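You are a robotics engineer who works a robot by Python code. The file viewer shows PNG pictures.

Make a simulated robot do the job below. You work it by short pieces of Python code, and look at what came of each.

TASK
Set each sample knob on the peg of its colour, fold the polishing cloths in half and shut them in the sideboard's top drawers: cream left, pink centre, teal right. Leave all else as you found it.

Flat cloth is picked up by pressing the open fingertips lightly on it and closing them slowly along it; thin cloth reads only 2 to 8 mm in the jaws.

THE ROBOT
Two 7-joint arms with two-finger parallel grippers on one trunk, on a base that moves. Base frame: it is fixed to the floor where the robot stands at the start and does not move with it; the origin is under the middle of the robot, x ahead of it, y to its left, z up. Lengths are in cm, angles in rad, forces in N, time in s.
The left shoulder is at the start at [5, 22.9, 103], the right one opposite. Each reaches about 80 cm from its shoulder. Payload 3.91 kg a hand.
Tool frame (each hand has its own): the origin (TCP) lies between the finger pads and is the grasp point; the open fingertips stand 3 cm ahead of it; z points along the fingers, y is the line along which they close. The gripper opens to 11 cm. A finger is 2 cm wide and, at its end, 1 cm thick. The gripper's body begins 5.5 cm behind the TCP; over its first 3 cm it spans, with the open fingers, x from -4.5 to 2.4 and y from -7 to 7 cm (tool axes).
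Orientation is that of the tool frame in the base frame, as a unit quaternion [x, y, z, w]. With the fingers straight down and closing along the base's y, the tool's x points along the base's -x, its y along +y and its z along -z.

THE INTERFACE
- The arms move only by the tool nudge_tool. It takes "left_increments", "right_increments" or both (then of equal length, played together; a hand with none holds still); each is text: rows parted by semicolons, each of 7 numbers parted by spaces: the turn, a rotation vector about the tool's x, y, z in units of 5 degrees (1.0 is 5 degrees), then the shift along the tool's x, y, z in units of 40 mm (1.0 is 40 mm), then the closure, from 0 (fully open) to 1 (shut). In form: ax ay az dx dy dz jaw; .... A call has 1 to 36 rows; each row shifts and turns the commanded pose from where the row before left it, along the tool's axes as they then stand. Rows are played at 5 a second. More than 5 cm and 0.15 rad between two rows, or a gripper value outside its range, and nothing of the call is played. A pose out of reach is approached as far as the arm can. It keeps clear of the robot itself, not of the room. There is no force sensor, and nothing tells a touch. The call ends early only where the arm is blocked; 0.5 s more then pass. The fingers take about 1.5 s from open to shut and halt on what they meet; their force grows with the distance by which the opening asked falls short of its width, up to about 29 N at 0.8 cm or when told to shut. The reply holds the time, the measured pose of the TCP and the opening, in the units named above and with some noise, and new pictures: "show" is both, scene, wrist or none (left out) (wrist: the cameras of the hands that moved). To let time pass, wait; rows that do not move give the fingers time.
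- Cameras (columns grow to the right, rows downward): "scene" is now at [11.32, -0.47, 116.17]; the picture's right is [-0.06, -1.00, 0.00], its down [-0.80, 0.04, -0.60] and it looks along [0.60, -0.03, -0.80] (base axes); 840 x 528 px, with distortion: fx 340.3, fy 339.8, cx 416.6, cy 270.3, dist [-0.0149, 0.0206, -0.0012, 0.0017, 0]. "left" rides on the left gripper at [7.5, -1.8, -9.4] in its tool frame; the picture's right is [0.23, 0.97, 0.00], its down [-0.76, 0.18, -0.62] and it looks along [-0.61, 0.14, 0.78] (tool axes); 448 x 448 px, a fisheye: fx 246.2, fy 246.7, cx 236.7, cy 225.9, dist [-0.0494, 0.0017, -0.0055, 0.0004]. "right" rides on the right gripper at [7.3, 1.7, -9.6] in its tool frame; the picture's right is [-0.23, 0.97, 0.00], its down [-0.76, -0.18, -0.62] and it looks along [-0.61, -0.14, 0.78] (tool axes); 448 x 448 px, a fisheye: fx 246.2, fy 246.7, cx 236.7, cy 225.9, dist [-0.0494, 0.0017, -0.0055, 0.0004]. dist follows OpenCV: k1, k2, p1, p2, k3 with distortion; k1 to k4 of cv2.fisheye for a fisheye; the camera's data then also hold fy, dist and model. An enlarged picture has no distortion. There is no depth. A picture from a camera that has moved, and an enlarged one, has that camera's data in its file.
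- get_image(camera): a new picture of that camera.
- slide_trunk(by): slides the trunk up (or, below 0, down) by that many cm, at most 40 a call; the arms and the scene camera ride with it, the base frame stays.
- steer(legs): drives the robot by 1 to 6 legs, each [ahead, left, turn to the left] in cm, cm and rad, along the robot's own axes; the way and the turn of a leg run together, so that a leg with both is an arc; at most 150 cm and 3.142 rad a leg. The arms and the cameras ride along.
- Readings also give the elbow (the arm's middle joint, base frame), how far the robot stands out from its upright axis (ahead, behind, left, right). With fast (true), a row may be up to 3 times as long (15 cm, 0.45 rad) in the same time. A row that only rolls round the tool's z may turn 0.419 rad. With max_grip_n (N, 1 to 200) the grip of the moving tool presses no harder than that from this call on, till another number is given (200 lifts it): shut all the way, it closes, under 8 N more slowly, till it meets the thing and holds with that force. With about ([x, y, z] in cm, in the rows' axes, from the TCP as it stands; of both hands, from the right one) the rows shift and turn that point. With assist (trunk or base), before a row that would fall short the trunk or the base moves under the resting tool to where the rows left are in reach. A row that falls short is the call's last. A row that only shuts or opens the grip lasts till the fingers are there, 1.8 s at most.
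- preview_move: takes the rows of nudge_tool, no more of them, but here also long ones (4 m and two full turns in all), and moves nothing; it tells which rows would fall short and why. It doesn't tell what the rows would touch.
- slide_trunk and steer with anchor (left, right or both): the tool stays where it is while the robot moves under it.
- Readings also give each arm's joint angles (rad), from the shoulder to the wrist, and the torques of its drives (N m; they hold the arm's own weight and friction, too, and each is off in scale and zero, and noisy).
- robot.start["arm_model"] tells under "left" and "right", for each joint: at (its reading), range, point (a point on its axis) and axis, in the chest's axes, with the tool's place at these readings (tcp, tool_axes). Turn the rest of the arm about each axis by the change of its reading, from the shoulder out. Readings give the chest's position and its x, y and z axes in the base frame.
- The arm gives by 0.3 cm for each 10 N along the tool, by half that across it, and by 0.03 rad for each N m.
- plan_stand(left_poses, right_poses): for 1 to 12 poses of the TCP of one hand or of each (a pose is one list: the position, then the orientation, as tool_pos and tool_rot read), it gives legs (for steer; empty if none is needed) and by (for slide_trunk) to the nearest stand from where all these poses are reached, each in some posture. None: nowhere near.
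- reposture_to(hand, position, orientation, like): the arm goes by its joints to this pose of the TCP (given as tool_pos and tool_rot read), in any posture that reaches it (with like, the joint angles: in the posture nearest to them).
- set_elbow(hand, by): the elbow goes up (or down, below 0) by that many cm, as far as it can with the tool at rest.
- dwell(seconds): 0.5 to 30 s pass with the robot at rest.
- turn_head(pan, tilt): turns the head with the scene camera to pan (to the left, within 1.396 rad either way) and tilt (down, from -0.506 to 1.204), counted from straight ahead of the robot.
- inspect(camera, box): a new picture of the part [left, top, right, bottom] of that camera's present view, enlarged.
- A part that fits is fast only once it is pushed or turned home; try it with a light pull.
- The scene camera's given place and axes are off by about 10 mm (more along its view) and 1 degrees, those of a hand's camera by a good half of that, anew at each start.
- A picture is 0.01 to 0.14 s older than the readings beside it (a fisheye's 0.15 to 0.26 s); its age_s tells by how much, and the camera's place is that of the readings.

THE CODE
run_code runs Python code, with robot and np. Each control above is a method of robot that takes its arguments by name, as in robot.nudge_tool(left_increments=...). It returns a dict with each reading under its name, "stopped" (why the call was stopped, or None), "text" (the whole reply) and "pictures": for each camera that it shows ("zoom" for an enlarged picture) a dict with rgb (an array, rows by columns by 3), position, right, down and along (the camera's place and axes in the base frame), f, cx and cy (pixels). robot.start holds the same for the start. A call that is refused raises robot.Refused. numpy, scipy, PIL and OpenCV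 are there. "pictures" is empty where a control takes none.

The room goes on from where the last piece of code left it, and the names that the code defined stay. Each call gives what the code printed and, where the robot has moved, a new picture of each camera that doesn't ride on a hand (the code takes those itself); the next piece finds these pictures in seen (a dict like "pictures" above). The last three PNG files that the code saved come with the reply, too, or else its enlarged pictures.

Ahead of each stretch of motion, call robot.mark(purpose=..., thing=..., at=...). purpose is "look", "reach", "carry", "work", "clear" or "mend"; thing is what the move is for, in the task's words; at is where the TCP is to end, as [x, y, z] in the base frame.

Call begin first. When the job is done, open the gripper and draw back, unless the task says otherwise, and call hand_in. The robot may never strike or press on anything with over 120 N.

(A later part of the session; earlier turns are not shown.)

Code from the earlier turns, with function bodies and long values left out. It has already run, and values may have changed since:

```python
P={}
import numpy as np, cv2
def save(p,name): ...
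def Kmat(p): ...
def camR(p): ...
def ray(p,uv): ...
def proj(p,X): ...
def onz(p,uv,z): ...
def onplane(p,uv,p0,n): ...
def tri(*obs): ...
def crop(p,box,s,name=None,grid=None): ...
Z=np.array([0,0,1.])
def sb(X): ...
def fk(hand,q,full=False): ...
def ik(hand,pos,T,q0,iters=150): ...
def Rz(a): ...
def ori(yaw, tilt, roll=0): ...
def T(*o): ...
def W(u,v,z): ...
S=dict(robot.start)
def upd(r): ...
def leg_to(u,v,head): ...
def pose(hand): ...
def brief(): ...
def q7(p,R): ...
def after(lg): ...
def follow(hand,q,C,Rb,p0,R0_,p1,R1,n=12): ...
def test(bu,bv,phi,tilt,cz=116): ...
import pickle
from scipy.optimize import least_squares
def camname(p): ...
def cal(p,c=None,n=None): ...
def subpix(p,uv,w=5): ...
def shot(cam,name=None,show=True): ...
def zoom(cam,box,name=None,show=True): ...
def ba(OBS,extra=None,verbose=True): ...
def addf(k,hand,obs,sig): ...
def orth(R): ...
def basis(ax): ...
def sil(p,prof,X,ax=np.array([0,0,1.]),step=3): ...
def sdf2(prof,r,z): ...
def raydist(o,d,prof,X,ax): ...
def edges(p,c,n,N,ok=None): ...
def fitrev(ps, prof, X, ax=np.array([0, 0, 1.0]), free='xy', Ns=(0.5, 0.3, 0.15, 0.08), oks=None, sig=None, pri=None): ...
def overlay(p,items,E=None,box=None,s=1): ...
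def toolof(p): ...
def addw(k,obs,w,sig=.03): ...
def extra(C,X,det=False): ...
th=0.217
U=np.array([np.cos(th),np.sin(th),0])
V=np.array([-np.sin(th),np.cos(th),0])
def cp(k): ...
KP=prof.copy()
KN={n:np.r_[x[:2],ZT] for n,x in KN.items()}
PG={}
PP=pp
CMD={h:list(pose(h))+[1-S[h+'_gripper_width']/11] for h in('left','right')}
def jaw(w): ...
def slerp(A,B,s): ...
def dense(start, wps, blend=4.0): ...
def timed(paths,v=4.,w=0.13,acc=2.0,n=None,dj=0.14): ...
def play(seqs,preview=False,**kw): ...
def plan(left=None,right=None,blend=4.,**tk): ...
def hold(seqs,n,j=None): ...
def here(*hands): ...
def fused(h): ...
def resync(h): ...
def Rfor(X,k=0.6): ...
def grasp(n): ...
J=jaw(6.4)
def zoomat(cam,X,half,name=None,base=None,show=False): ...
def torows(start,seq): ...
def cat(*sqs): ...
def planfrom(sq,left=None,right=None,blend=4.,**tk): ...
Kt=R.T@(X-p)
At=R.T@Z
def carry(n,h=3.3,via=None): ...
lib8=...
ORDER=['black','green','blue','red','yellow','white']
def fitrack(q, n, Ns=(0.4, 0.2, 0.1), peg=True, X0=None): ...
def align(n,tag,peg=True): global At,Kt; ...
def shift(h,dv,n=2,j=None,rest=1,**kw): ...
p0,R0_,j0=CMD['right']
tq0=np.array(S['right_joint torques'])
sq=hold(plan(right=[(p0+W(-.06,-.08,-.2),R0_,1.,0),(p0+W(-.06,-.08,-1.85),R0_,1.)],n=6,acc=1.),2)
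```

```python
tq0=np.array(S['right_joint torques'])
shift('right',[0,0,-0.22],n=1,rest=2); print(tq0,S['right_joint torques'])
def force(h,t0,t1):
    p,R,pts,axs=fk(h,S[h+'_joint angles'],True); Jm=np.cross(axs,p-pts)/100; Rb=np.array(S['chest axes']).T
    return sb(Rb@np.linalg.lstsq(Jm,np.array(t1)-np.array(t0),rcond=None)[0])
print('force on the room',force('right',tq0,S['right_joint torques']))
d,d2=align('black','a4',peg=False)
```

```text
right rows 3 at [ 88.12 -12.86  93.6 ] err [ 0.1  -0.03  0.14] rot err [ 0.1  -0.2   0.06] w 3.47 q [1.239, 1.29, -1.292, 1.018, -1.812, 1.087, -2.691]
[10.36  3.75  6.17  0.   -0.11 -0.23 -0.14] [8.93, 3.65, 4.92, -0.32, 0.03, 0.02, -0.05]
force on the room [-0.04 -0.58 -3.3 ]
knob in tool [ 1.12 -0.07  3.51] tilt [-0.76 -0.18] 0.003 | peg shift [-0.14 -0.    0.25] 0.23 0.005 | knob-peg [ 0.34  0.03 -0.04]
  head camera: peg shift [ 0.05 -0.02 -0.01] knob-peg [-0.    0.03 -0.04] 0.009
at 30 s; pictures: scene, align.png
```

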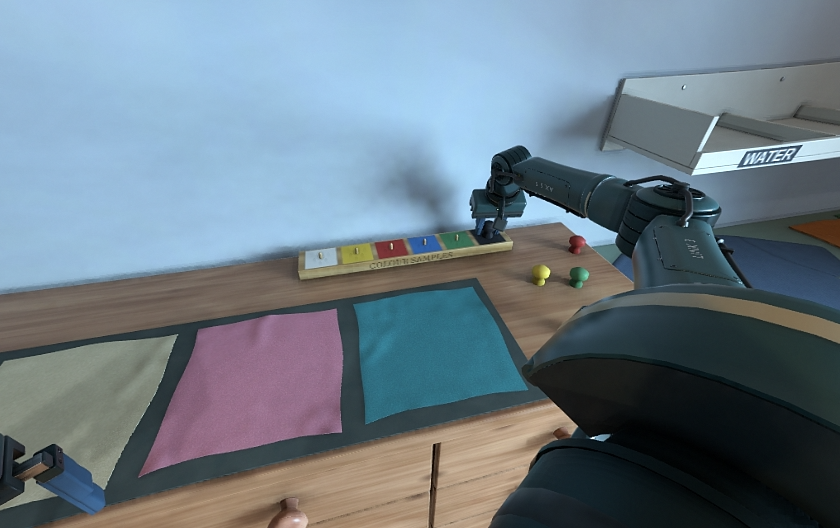

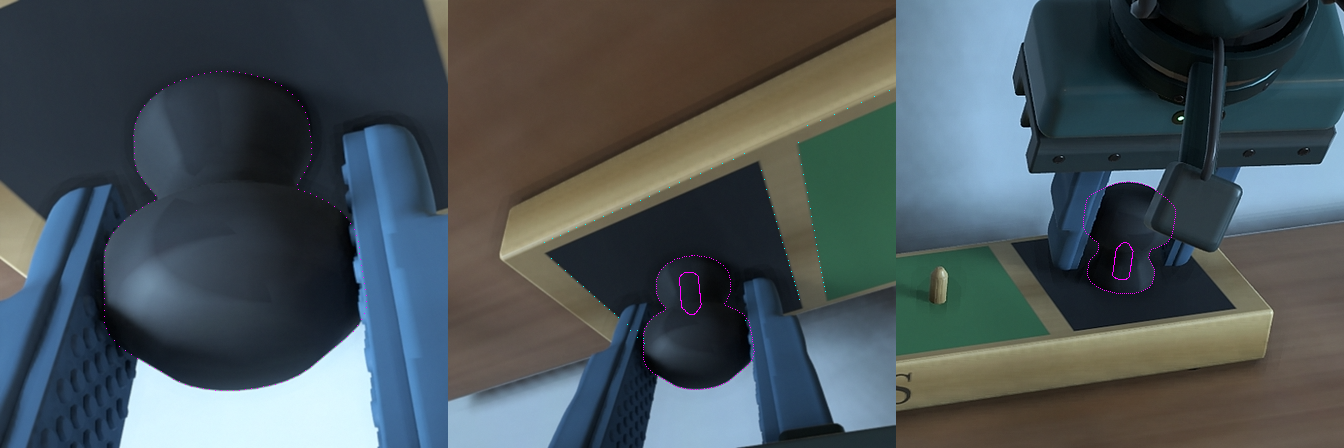

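```python
WOFF=W(.17,-.03,.23)
lib9=r'''
def fetch(n,first_release=True,preview_only=False):
    global Kt,At
    g,Rg=grasp(n); g=g+W(.1,-.02,.15); p0,R0_,j0=CMD['right']; fw=R0_[:,2]*[1,1,0]; fw/=np.linalg.norm(fw)
    sq0=hold({'right':[(p0,R0_,J)]},2)
    up=p0+4.5*Z-2.5*fw
    sq=planfrom(sq0,right=[(up,R0_,J,3),(g+5.5*Z,Rg,J,4.5),(g,Rg,J)],v=3.6,acc=2.5)
    sq=hold(sq,1); sq=hold(sq,1,1.0); sq=hold(sq,1)
    r=play(sq,preview=True)
    if preview_only or 'every row' not in r['text']: return
    s=sq['right']; 
    robot.mark(purpose='clear',thing='sample knob on its peg',at=list(up)); play({'right':s[:3]})
    robot.mark(purpose='reach',thing=n+' sample knob',at=list(g)); play({'right':s[3:]},max_grip_n=25)
    b=shot('right'); z=zoomat('right',KN[n]+2*Z,3.2,'zg'+n,b); q=cal(z); p,R=toolof(z)
    X,A,m,E=fitrev([q],KP,p+R@np.array([0,-.06,1.0])-2.75*Z,free='xyz',Ns=(.4,.25,.12,.06))
    print('knob shift',sb(X-KN[n]),round(m,3),'in tool',R.T@(X+2.75*Z-p)); Kt=R.T@(X-p); At=R.T@Z
    save(np.hstack([b['rgb'],overlay(q,[(KP,X,A)])]),'a.png')
def carry(n,h=2.9,via=None,k=0.6):
    Rp=Rfor(PG[n],k); tgt=PG[n]+WOFF+h*Z-Rp@Kt; p0,R0_,j=CMD['right']
    top=max(tgt[2]+1.0,p0[2]+6)
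    wp=[(np.r_[p0[:2],top],R0_,1.,4)]
    if via is not None: wp+=[(np.r_[via[:2],top],slerp(R0_,Rp,.5),1.,10)]
    wp+=[(np.r_[tgt[:2]-4*U[:2],top],Rp,1.,5),(tgt,Rp,1.)]
    sq=hold(plan(right=wp,v=3.6,acc=2.5),2); r=play(sq,preview=True)
    if 'every row' in r['text']:
        robot.mark(purpose='carry',thing=n+' sample knob',at=list(tgt-h*Z)); play(sq); return True
def seat(n,d):
    p0,R0_,j0=CMD['right']; tq0=np.array(S['right_joint torques']); c=np.r_[-d[:2],0]
    a=plan(right=[(p0+c-(d[2]-1.9)*Z,R0_,1.,0),(p0+c-(d[2]+0.2)*Z,R0_,1.)],n=9,acc=1.)
    play(hold(a,2)); print('force on the room',force('right',tq0,S['right_joint torques']))
    return align(n,n+'2',peg=False)
'''
open('lib9.py','w').write(lib9); exec(lib9)
src=open('lib8.py').read().replace("fitrack(qp,n,peg=peg)","fitrack(qp,n,Ns=(.25,.15,.08),peg=peg,X0=PG[n]+WOFF)"); open('lib8.py','w').write(src); exec(src)
fetch('white')
```

```text
20 rows: every row is in reach
right rows 3 at [ 88.02 -12.9   93.3 ] err [ 0.   -0.07 -0.16] rot err [ 0.1  -0.2   0.06] w 6.36 q [1.236, 1.29, -1.292, 1.019, -1.81, 1.084, -2.69]
right rows 17 at [ 55.58 -18.8   90.95] err [ 0.01  0.01 -0.09] rot err [0.31 0.08 0.27] w 3.47 q [1.299, 2.309, -1.766, 2.26, -2.108, 0.902, -2.039]
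knob shift [ 0.12 -0.22  0.22] 0.007 in tool [-0.06 -0.06  1.15]
at 35 s; pictures: scene, a.png
```

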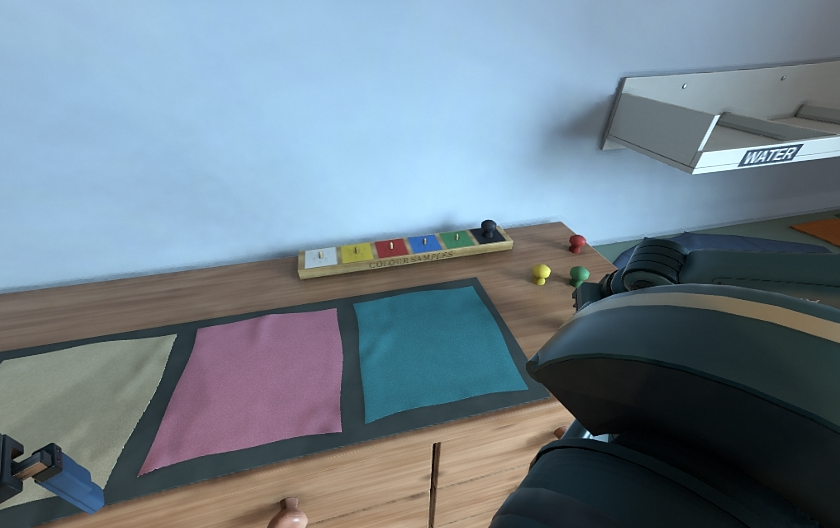

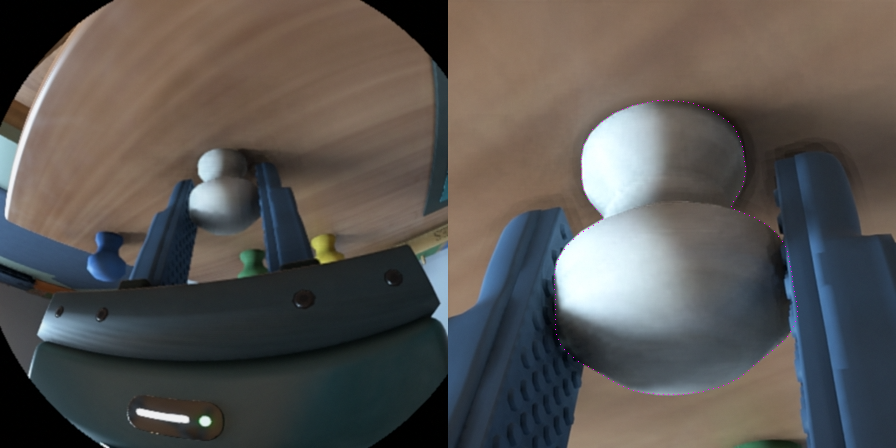

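```python
if carry('white'): d,d2=align('white','w1')
```

```text
22 rows: every row is in reach
right rows 22 at [87.92 26.87 96.78] err [-0.14 -0.05  0.14] rot err [ 0.05 -0.19  0.03] w 3.47 q [1.422, 0.555, -1.302, 0.885, -2.046, 1.276, -2.508]
knob in tool [ 1.1  -0.05  3.64] tilt [-0.52 -0.23] 0.003 | peg shift [-0.06 -0.15  0.32] 0.44 0.011 | knob-peg [0.15 0.03 3.02]
  head camera: peg shift [0.04 0.02 0.  ] knob-peg [ 0.27 -0.05  3.02] 0.007
at 40 s; pictures: scene, align.png
```

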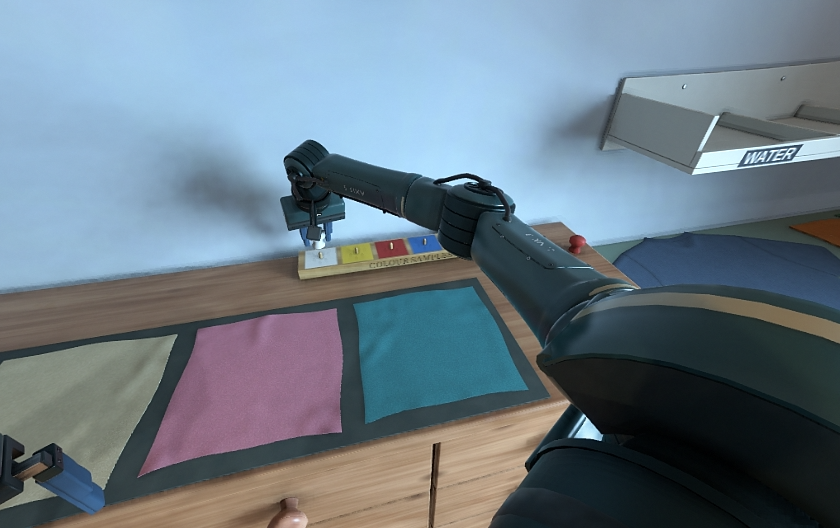

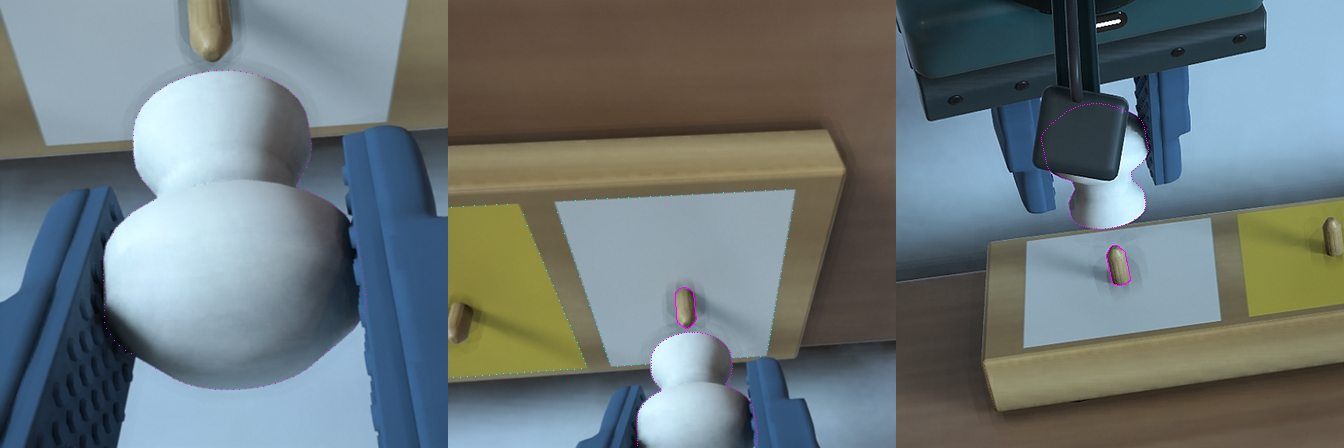

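```python
d,d2=seat('white',W(0.18,0.0,3.04))
```

```text
right rows 11 at [87.77 27.02 93.68] err [-0.1   0.1   0.28] rot err [ 0.19 -0.3  -0.06] w 3.47 q [1.372, 0.55, -1.314, 0.876, -2.058, 1.216, -2.492]
force on the room [-0.04  0.98 -3.48]
knob in tool [ 1.08 -0.06  3.65] tilt [-0.67 -0.33] 0.004 | peg shift [ 0.04 -0.01  0.26] 0.33 0.007 | knob-peg [ 0.03  0.06 -0.06]
  head camera: peg shift [-0.05  0.01  0.03] knob-peg [ 0.06  0.07 -0.06] 0.01
at 42 s; pictures: scene, align.png
```

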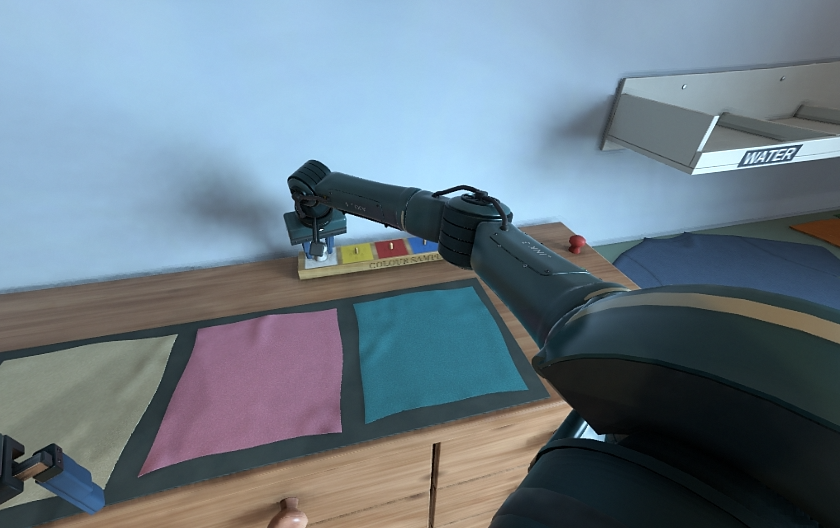

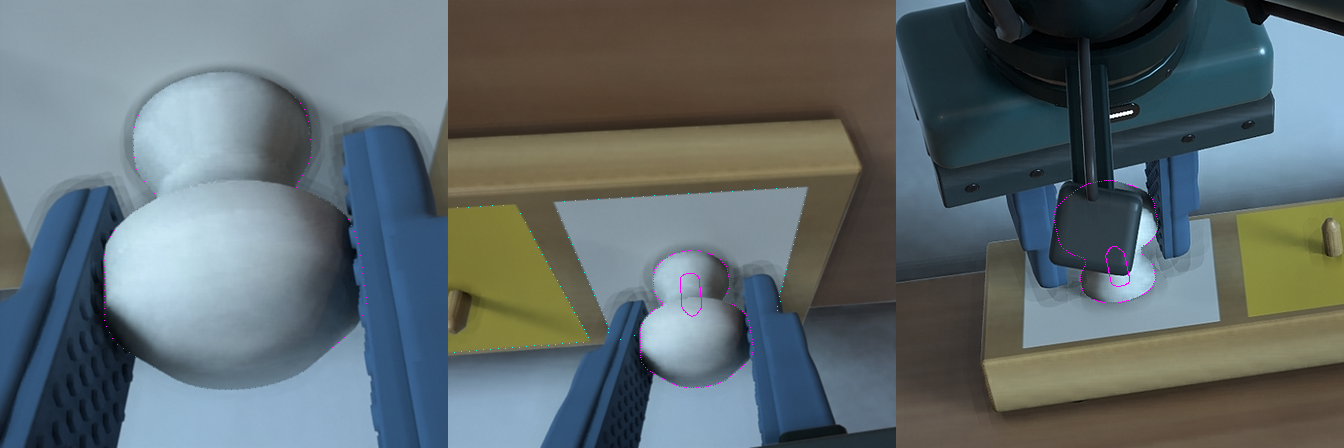

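```python
J=jaw(5.9)
fetch('yellow')
if 3.2<S['right_gripper_width']<3.7 and carry('yellow'): d,d2=align('yellow','y1')
```

```text
24 rows: every row is in reach
right rows 3 at [87.86 26.94 93.37] err [-0.01  0.02 -0.03] rot err [ 0.19 -0.3  -0.06] w 5.87 q [1.368, 0.55, -1.314, 0.876, -2.058, 1.213, -2.492]
right rows 21 at [ 71.5  -17.87  90.87] err [-0.11  0.08 -0.17] rot err [-0.17 -0.17 -0.22] w 3.44 q [1.143, 1.843, -1.51, 1.756, -1.883, 0.895, -2.255]
knob shift [-0.01 -0.07  0.15] 0.009 in tool [-0.19 -0.06  1.05]
18 rows: every row is in reach
right rows 18 at [87.81 18.86 96.41] err [-0.15 -0.08 -0.08] rot err [ 0.37 -0.37 -0.09] w 3.44 q [1.36, 0.78, -1.257, 1.094, -2.053, 1.295, -2.457]
knob in tool [ 0.96 -0.03  3.55] tilt [-0.25 -1.1 ] 0.003 | peg shift [0.01 0.03 0.14] 0.22 0.011 | knob-peg [-0.01 -0.14  2.85]
  head camera: peg shift [0.06 0.01 0.  ] knob-peg [-0.02 -0.11  2.85] 0.007
at 53 s; pictures: scene, a.png, align.png
```

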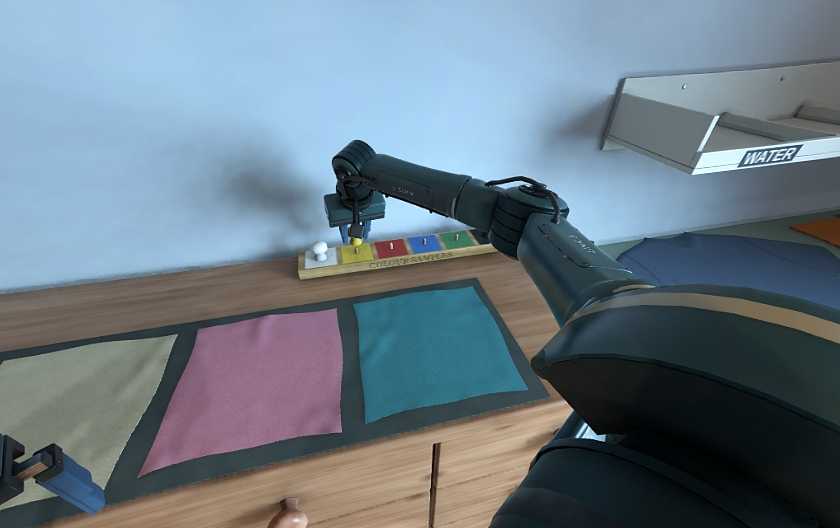

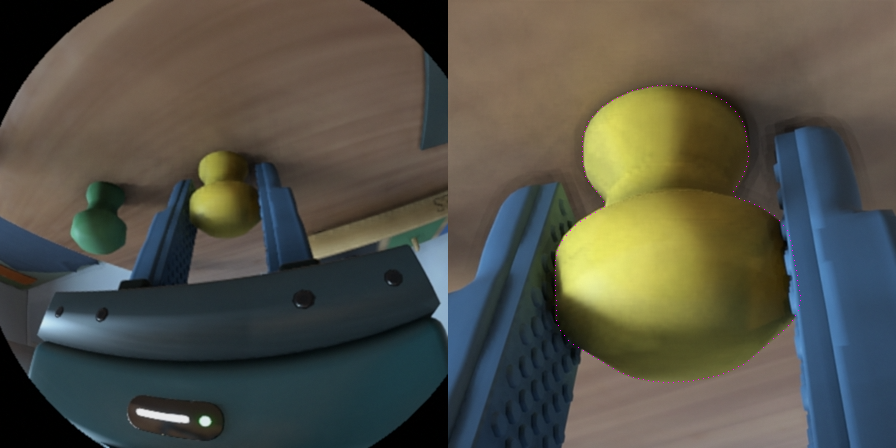

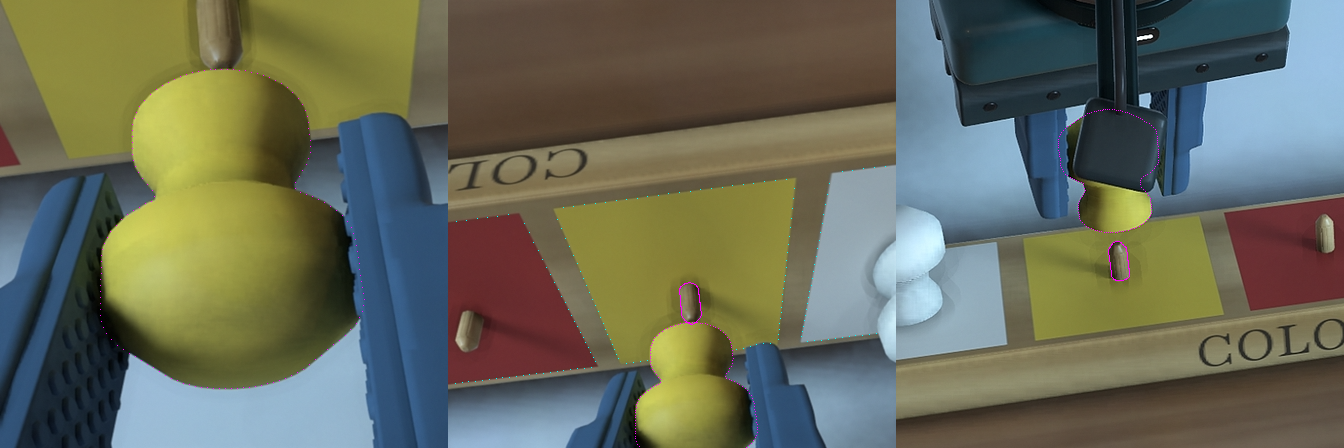

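```python
d,d2=seat('yellow',W(0.0,-0.11,2.85))
```

```text
right rows 11 at [88.08 19.1  93.51] err [0.12 0.06 0.07] rot err [ 0.04 -0.13 -0.16] w 3.44 q [1.316, 0.759, -1.269, 1.058, -2.061, 1.239, -2.456]
force on the room [-1.   -2.31 -0.3 ]
knob in tool [ 0.98 -0.03  3.54] tilt [ 0.29 -0.95] 0.004 | peg shift [-0.02 -0.07  0.21] 0.29 0.005 | knob-peg [ 0.12  0.06 -0.02]
  head camera: peg shift [-0.03  0.01  0.05] knob-peg [ 0.1   0.07 -0.02] 0.015
at 55 s; pictures: scene, align.png
```

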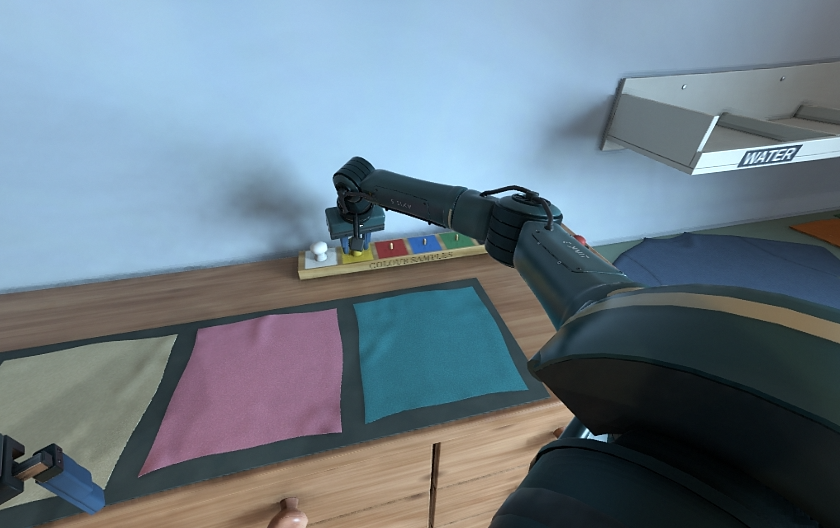

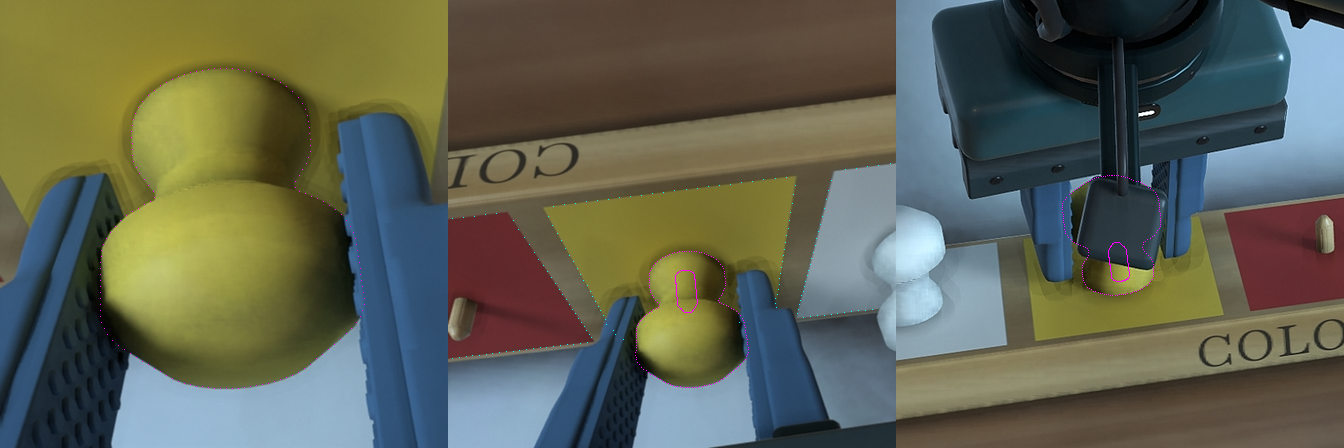

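```python
WOFF=W(.05,-.04,.22)
fetch('blue')
if 3.2<S['right_gripper_width']<3.7 and np.linalg.norm(pose('right')[0]-KN['blue'])<6 and carry('blue'): d,d2=align('blue','b1')
```

```text
28 rows: every row is in reach
right rows 3 at [88.03 18.98 93.44] err [ 0.07 -0.06  0.  ] rot err [ 0.13 -0.14 -0.02] w 5.85 q [1.316, 0.757, -1.269, 1.054, -2.061, 1.237, -2.459]
right rows 25 at [ 55.79 -32.28  90.98] err [ 0.03 -0.13 -0.06] rot err [-0.1  -0.02 -0.03] w 3.44 q [1.293, 2.349, -1.782, 1.876, -1.82, 0.771, -2.4]
knob shift [ 0.06 -0.14  0.26] 0.006 in tool [-0.09 -0.06  1.1 ]
20 rows: every row is in reach
right rows 20 at [87.85  3.   96.64] err [-0.02 -0.03  0.07] rot err [-0.05 -0.08  0.04] w 3.44 q [1.3, 1.105, -1.218, 1.21, -1.979, 1.274, -2.505]
knob in tool [ 1.07 -0.05  3.59] tilt [-0.14 -0.37] 0.003 | peg shift [ 0.26 -0.11  0.3 ] 0.28 0.008 | knob-peg [-0.1   0.01  2.96]
  head camera: peg shift [ 0.04 -0.02  0.  ] knob-peg [-0.06  0.02  2.96] 0.007
at 66 s; pictures: scene, a.png, align.png
```

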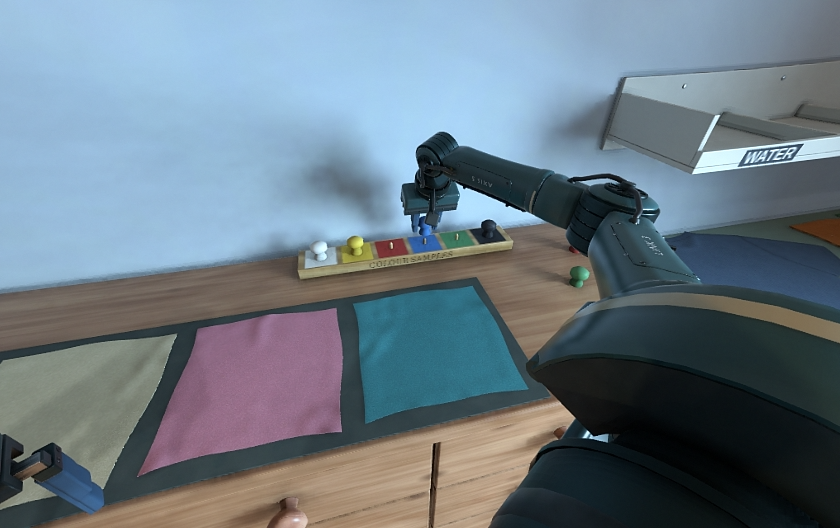

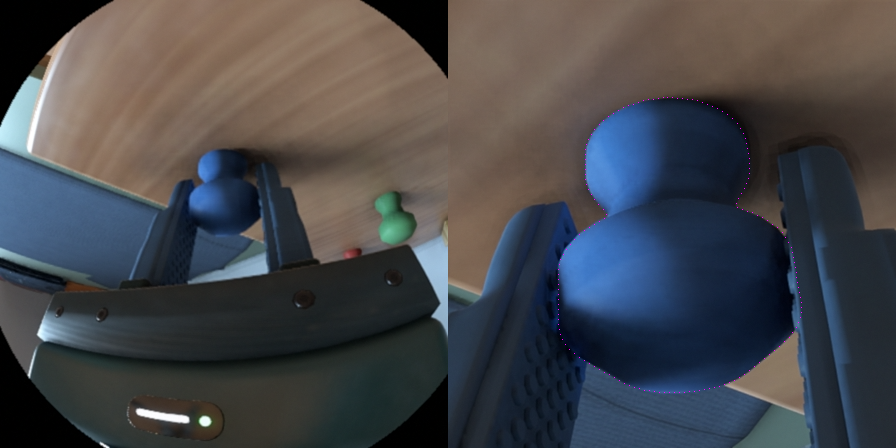

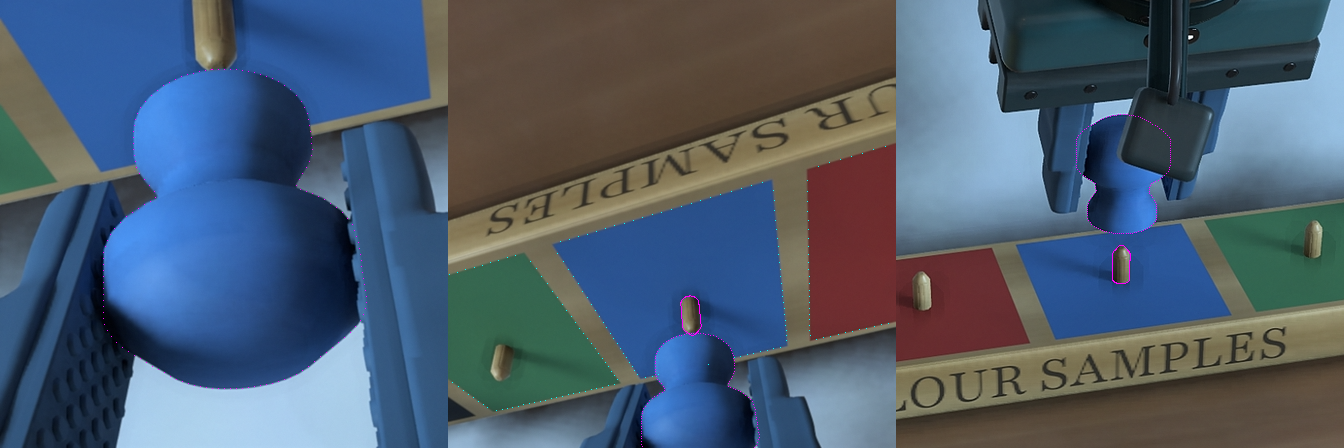

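```python
d,d2=seat('blue',W(-0.06,0.02,2.96))
```

```text
right rows 11 at [87.84  3.04 93.55] err [-0.08  0.03  0.14] rot err [-0.04 -0.19 -0.08] w 3.44 q [1.243, 1.098, -1.232, 1.192, -1.986, 1.203, -2.492]
force on the room [-0.74  0.01 -2.18]
knob in tool [ 1.05 -0.05  3.61] tilt [-0.39 -0.42] 0.003 | peg shift [ 0.01 -0.1   0.23] 0.05 0.007 | knob-peg [ 0.   -0.06 -0.06]
  head camera: peg shift [-0.09  0.01  0.07] knob-peg [ 0.   -0.06 -0.06] 0.008
at 69 s; pictures: scene, align.png
```

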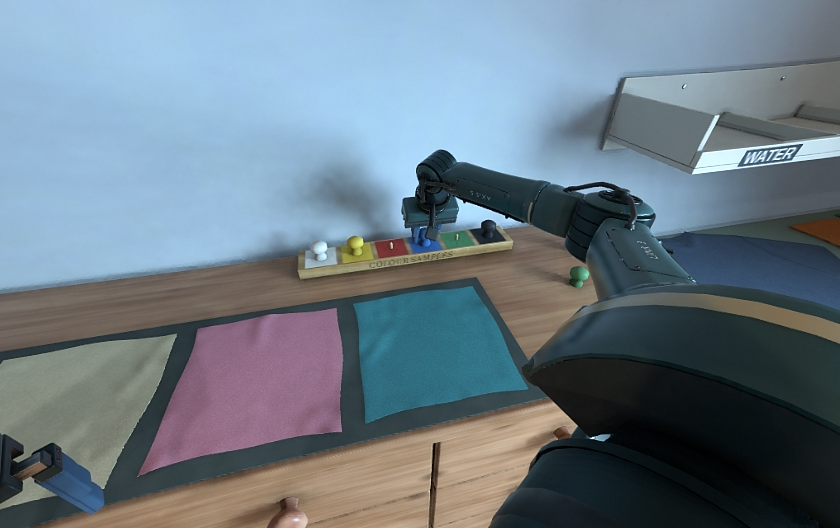

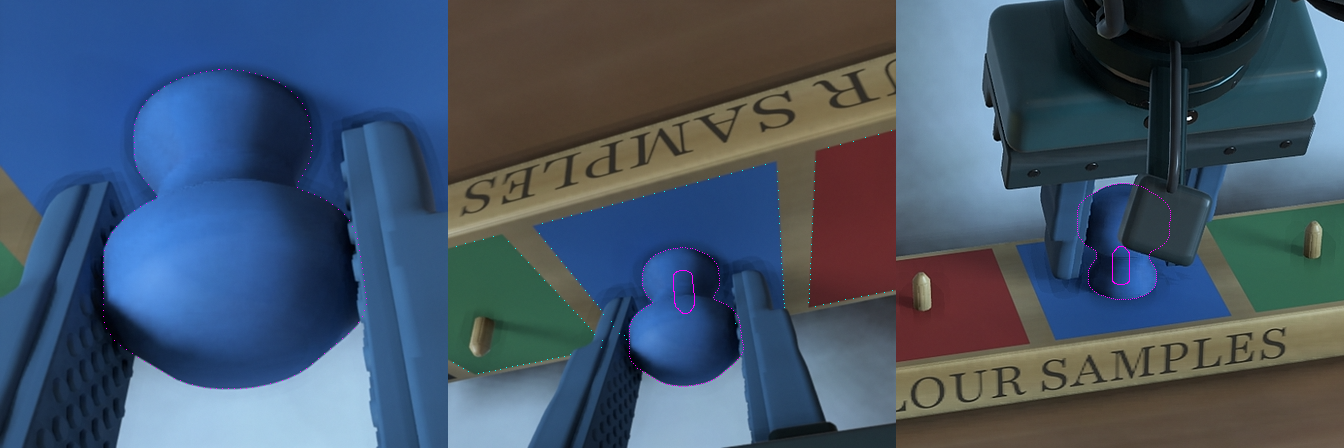

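```python
WOFF=W(.1,-.05,.23)
fetch('green')
if 3.2<S['right_gripper_width']<3.7 and np.linalg.norm(pose('right')[0]-KN['green'])<6 and carry('green'): d,d2=align('green','g1')
```

```text
20 rows: every row is in reach
right rows 3 at [87.95  2.9  93.37] err [ 0.02 -0.1  -0.04] rot err [-0.04 -0.19 -0.08] w 5.87 q [1.239, 1.098, -1.232, 1.194, -1.986, 1.197, -2.491]
right rows 17 at [ 68.99 -25.45  90.97] err [ 0.04 -0.17 -0.07] rot err [ 0.   -0.15  0.03] w 3.48 q [1.112, 1.96, -1.56, 1.676, -1.761, 0.794, -2.381]
knob shift [-0.02 -0.32  0.17] 0.008 in tool [-0.1  -0.05  1.04]
14 rows: every row is in reach
right rows 14 at [87.98 -5.15 96.41] err [ 0.06 -0.2  -0.11] rot err [-0.24  0.03  0.12] w 3.48 q [1.267, 1.222, -1.203, 1.152, -1.922, 1.225, -2.595]
knob in tool [ 1.06 -0.03  3.52] tilt [-0.29 -0.48] 0.003 | peg shift [ 0.11 -0.07  0.2 ] 0.22 0.007 | knob-peg [ 0.04 -0.11  2.85]
  head camera: peg shift [ 0.04 -0.02  0.  ] knob-peg [-0.01 -0.1   2.85] 0.006
at 77 s; pictures: scene, a.png, align.png
```

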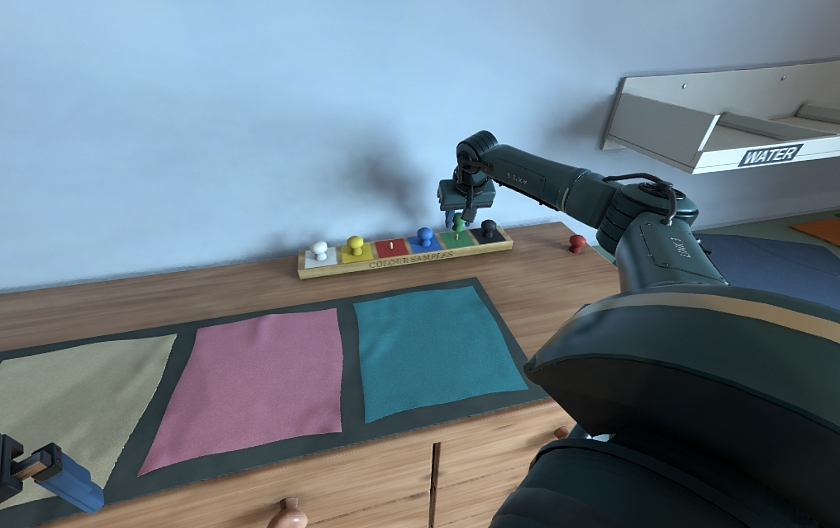

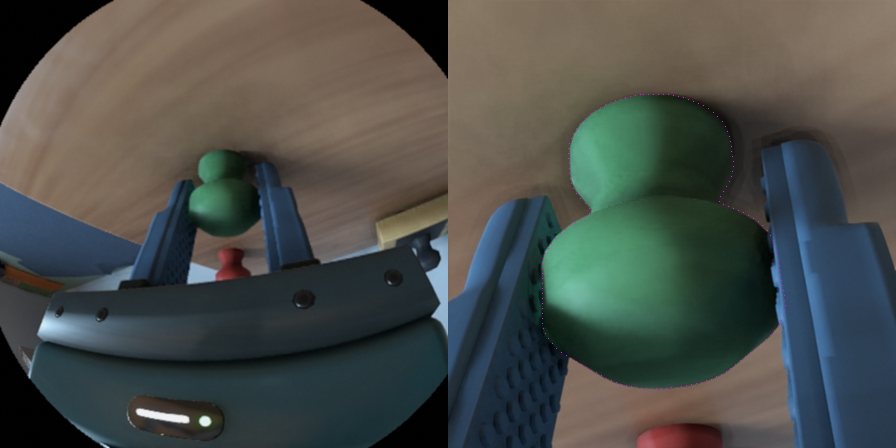

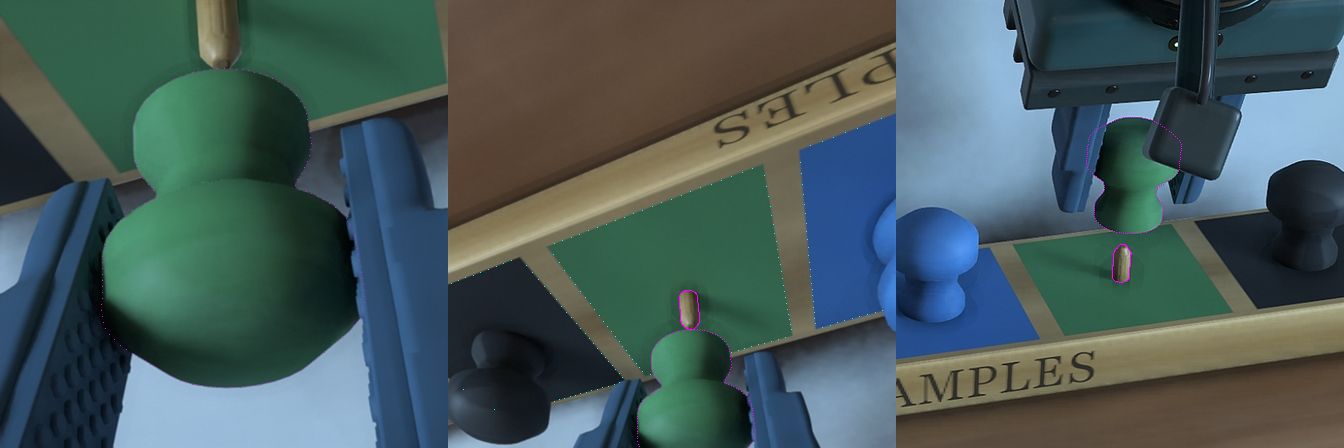

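```python
d,d2=seat('green',W(0.03,-0.08,2.85))
```

```text
right rows 11 at [88.02 -4.93 93.51] err [ 0.13 -0.05  0.04] rot err [-0.26 -0.08  0.12] w 3.48 q [1.211, 1.211, -1.216, 1.141, -1.923, 1.155, -2.576]
force on the room [-2.27 -0.52 -2.89]
knob in tool [ 1.05 -0.02  3.53] tilt [-0.39 -0.55] 0.004 | peg shift [0.15 0.03 0.25] 0.19 0.004 | knob-peg [ 0.07  0.04 -0.01]
  head camera: peg shift [ 0.03 -0.02  0.  ] knob-peg [ 0.06  0.03 -0.01] 0.01
at 80 s; pictures: scene, align.png
```

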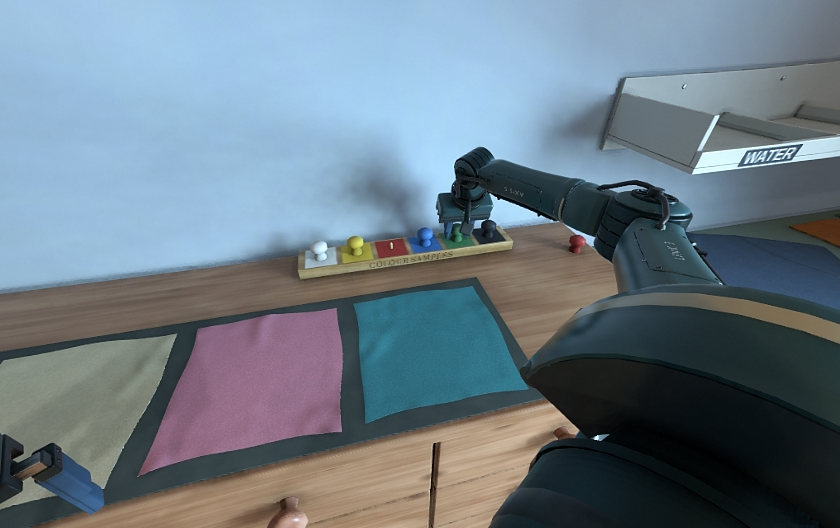

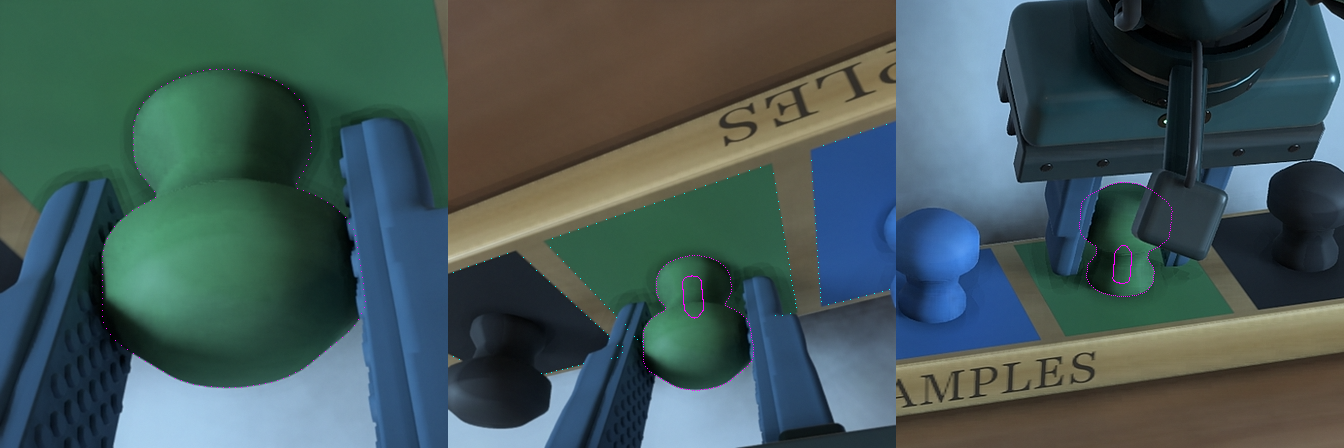

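```python
src=open('lib9.py').read().replace("up=p0+4.5*Z-2.5*fw","up=p0+5*Z-5*fw"); open('lib9.py','w').write(src); exec(src)
fetch('red')
if 3.2<S['right_gripper_width']<3.7 and np.linalg.norm(pose('right')[0]-KN['red'])<6 and carry('red',via=W(79,0,0)): d,d2=align('red','r1')
```

```text
20 rows: every row is in reach
right rows 3 at [88.03 -4.96 93.25] err [ 0.13 -0.08 -0.22] rot err [-0.26 -0.08  0.12] w 5.88 q [1.208, 1.211, -1.218, 1.143, -1.923, 1.15, -2.574]
right rows 17 at [ 80.43 -32.78  90.91] err [ 0.09 -0.11 -0.13] rot err [ 0.02 -0.01 -0.14] w 3.48 q [0.99, 1.545, -1.297, 0.84, -1.454, 0.904, -2.957]
knob shift [ 0.03 -0.15  0.29] 0.005 in tool [ 0.09 -0.07  1.  ]
20 rows: every row is in reach
right rows 20 at [88.25 11.03 96.44] err [ 0.11  0.04 -0.12] rot err [-0.11 -0.2   0.02] w 3.48 q [1.309, 0.937, -1.192, 1.155, -2.039, 1.306, -2.492]
knob in tool [ 1.25 -0.06  3.48] tilt [-0.25 -0.25] 0.003 | peg shift [0.14 0.21 0.17] 0.32 0.008 | knob-peg [ 0.13 -0.1   2.91]
  head camera: peg shift [0.05 0.   0.  ] knob-peg [ 0.09 -0.01  2.91] 0.007
at 89 s; pictures: scene, a.png, align.png
```

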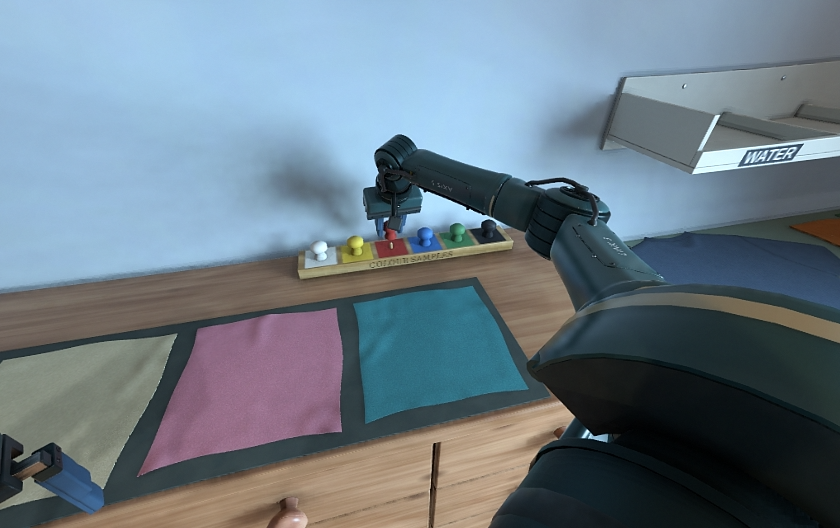

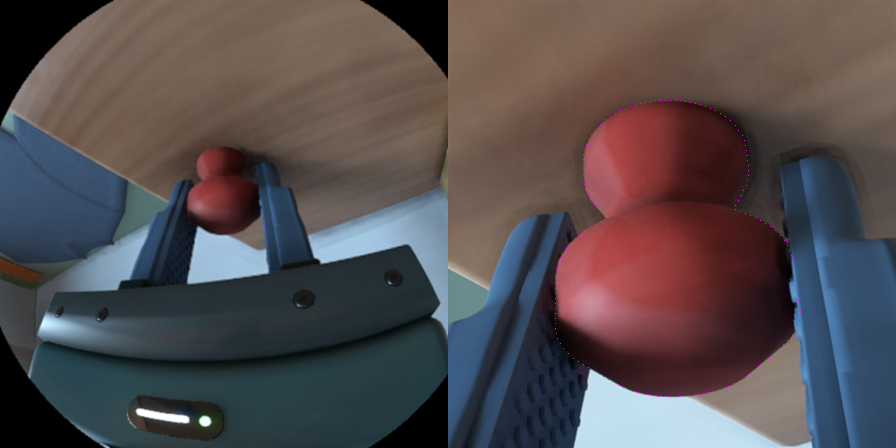

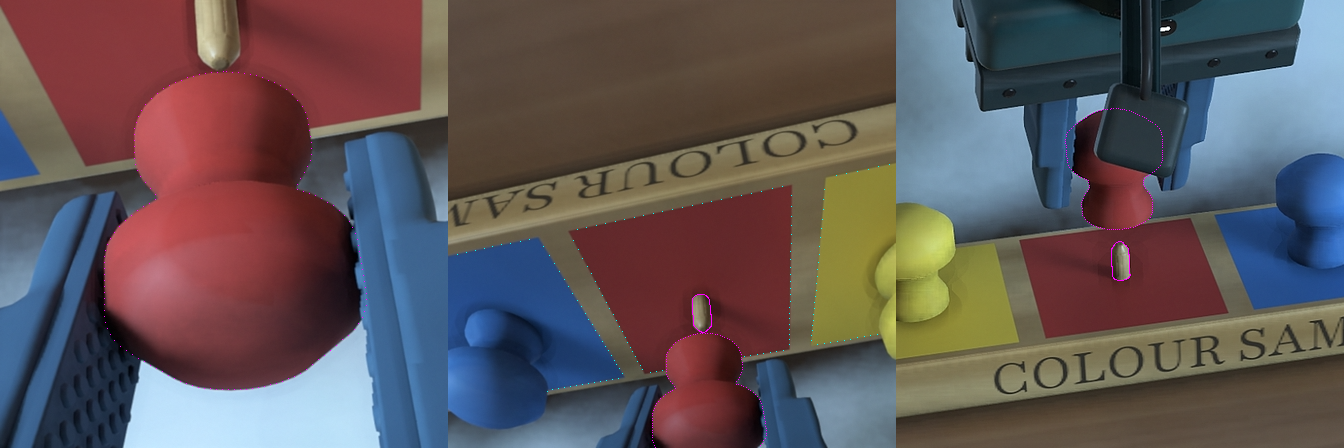

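```python
d,d2=seat('red',W(0.11,-0.03,2.91))
pickle.dump({k:{a:b for a,b in p.items() if a!='_sm'} for k,p in P.items()},open('P.pkl','wb'))
```

```text
right rows 11 at [88.1  11.08 93.55] err [0.07 0.06 0.1 ] rot err [ 0.01 -0.21  0.04] w 3.48 q [1.257, 0.934, -1.203, 1.15, -2.049, 1.243, -2.477]
force on the room [-0.14  0.21 -2.67]
knob in tool [ 1.23 -0.06  3.5 ] tilt [-0.66 -0.25] 0.004 | peg shift [ 0.06 -0.09  0.25] 0.25 0.004 | knob-peg [ 0.07 -0.07 -0.04]
  head camera: peg shift [-0.08  0.01  0.06] knob-peg [ 0.07 -0.06 -0.04] 0.011
at 92 s; pictures: scene, align.png
```

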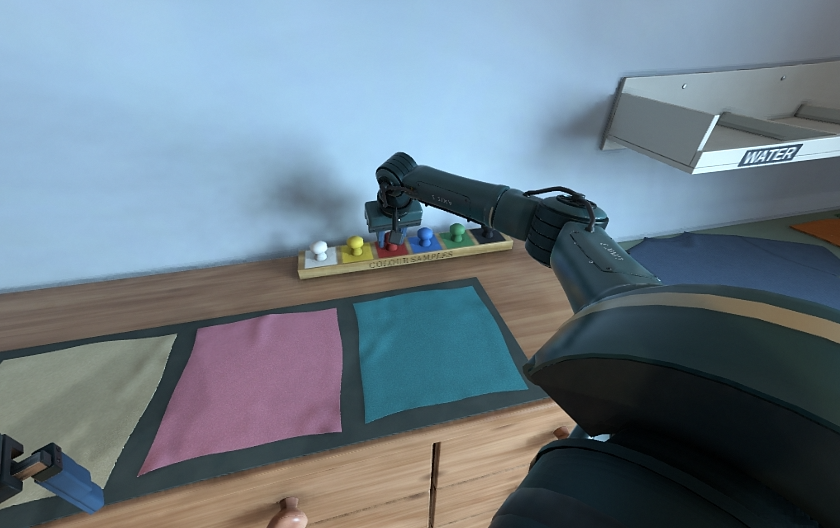

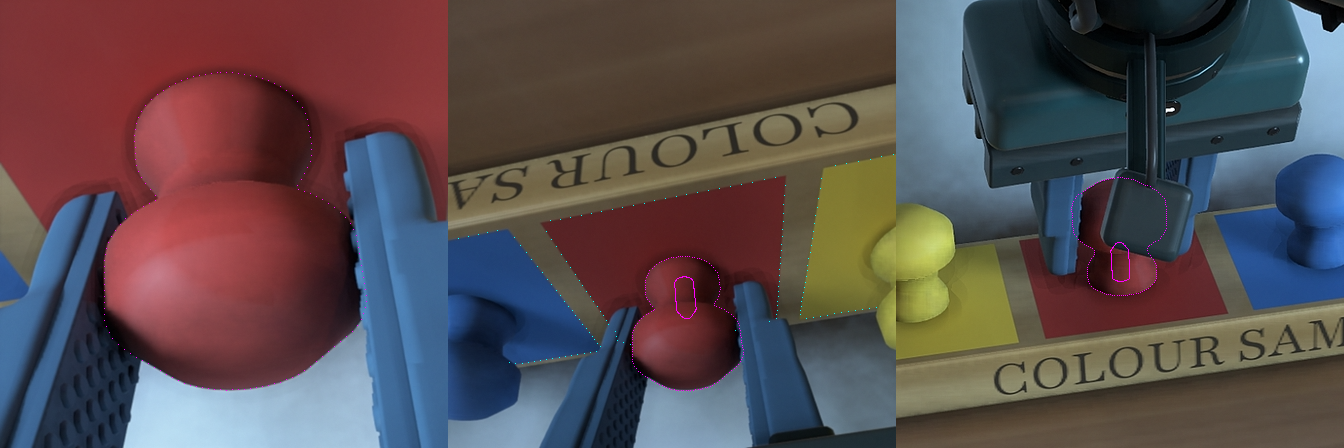

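```python
p0,R0_,j0=CMD['right']; fw=R0_[:,2]*[1,1,0]; fw/=np.linalg.norm(fw)
end=W(66,17,101)
sq=planfrom(hold({'right':[(p0,R0_,J)]},2),right=[(p0+5*Z-5*fw,R0_,J,4),(end,ori(th-0.25,0.1),J)],v=3.6,acc=2.5)
r=play(sq,preview=True)
robot.mark(purpose='clear',thing='red sample knob',at=list(end)); play(sq)
z=zoom('scene',[290,195,520,300],'zrack')
robot.mark(purpose='look',thing='room beside the sideboard',at=list(end))
r=upd(robot.turn_head(pan=0.95,tilt=0.8)); P['s6']=r['pictures']['scene']; P['s6']['cam']='scene'
shot('left','l6')
print(sb(onz(cal(P['zr4b']),[(274,180),(287,38)],0)))
```

```text
13 rows: every row is in reach
right rows 13 at [ 65.99  16.9  100.89] err [-0.01 -0.1  -0.11] rot err [ 0.07 -0.13 -0.05] w 5.89 q [1.307, 1.045, -1.115, 1.876, -1.735, 1.82, -1.607]
[[  1.86 104.31   0.  ]
 [-20.67  79.41   0.  ]]
at 97 s; pictures: scene, zrack.png, l6.png
```

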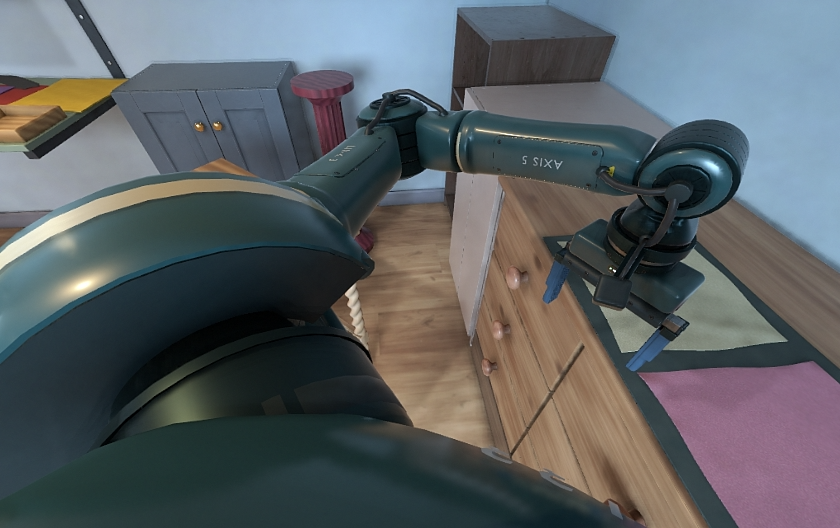

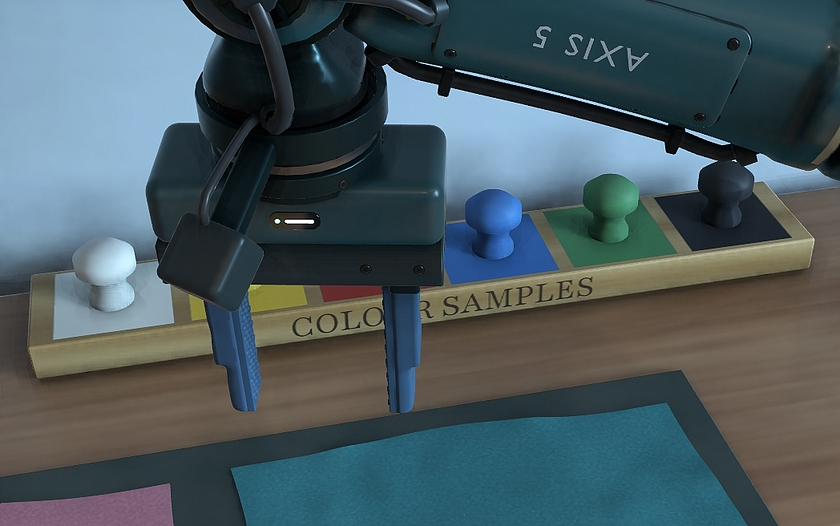

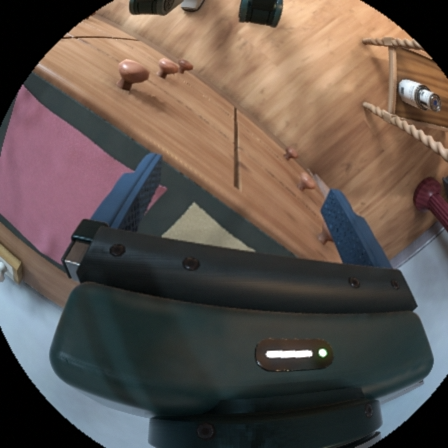

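```python
z=zoom('left',[300,10,448,200],'zl6a'); print({k:(v if k!='rgb' else v.shape) for k,v in z.items()})
z=zoom('left',[90,20,350,260],'zl6b')
z=zoom('scene',[430,180,840,440],'z6a')
save(np.hstack([cv2.resize(P['zl6a']['rgb'],None,fx=1.5,fy=1.5),cv2.resize(P['zl6b']['rgb'],None,fx=1.5,fy=1.5)]),'a.png')
save(P['z6a'],'b.png'); shot('right','r6');
```

```text
{'position': array([ 22.66,  53.67, 108.58]), 'right': array([-0.82,  0.57, -0.  ]), 'down': array([0.45, 0.64, 0.62]), 'along': array([ 0.36,  0.51, -0.78]), 'f': 220.0, 'cx': -24.1, 'cy': 471.6, 'age_s': 0.186, 'rgb': (448, 448, 3), 'cam': 'left'}
at 97 s; pictures: a.png, b.png, r6.png
```

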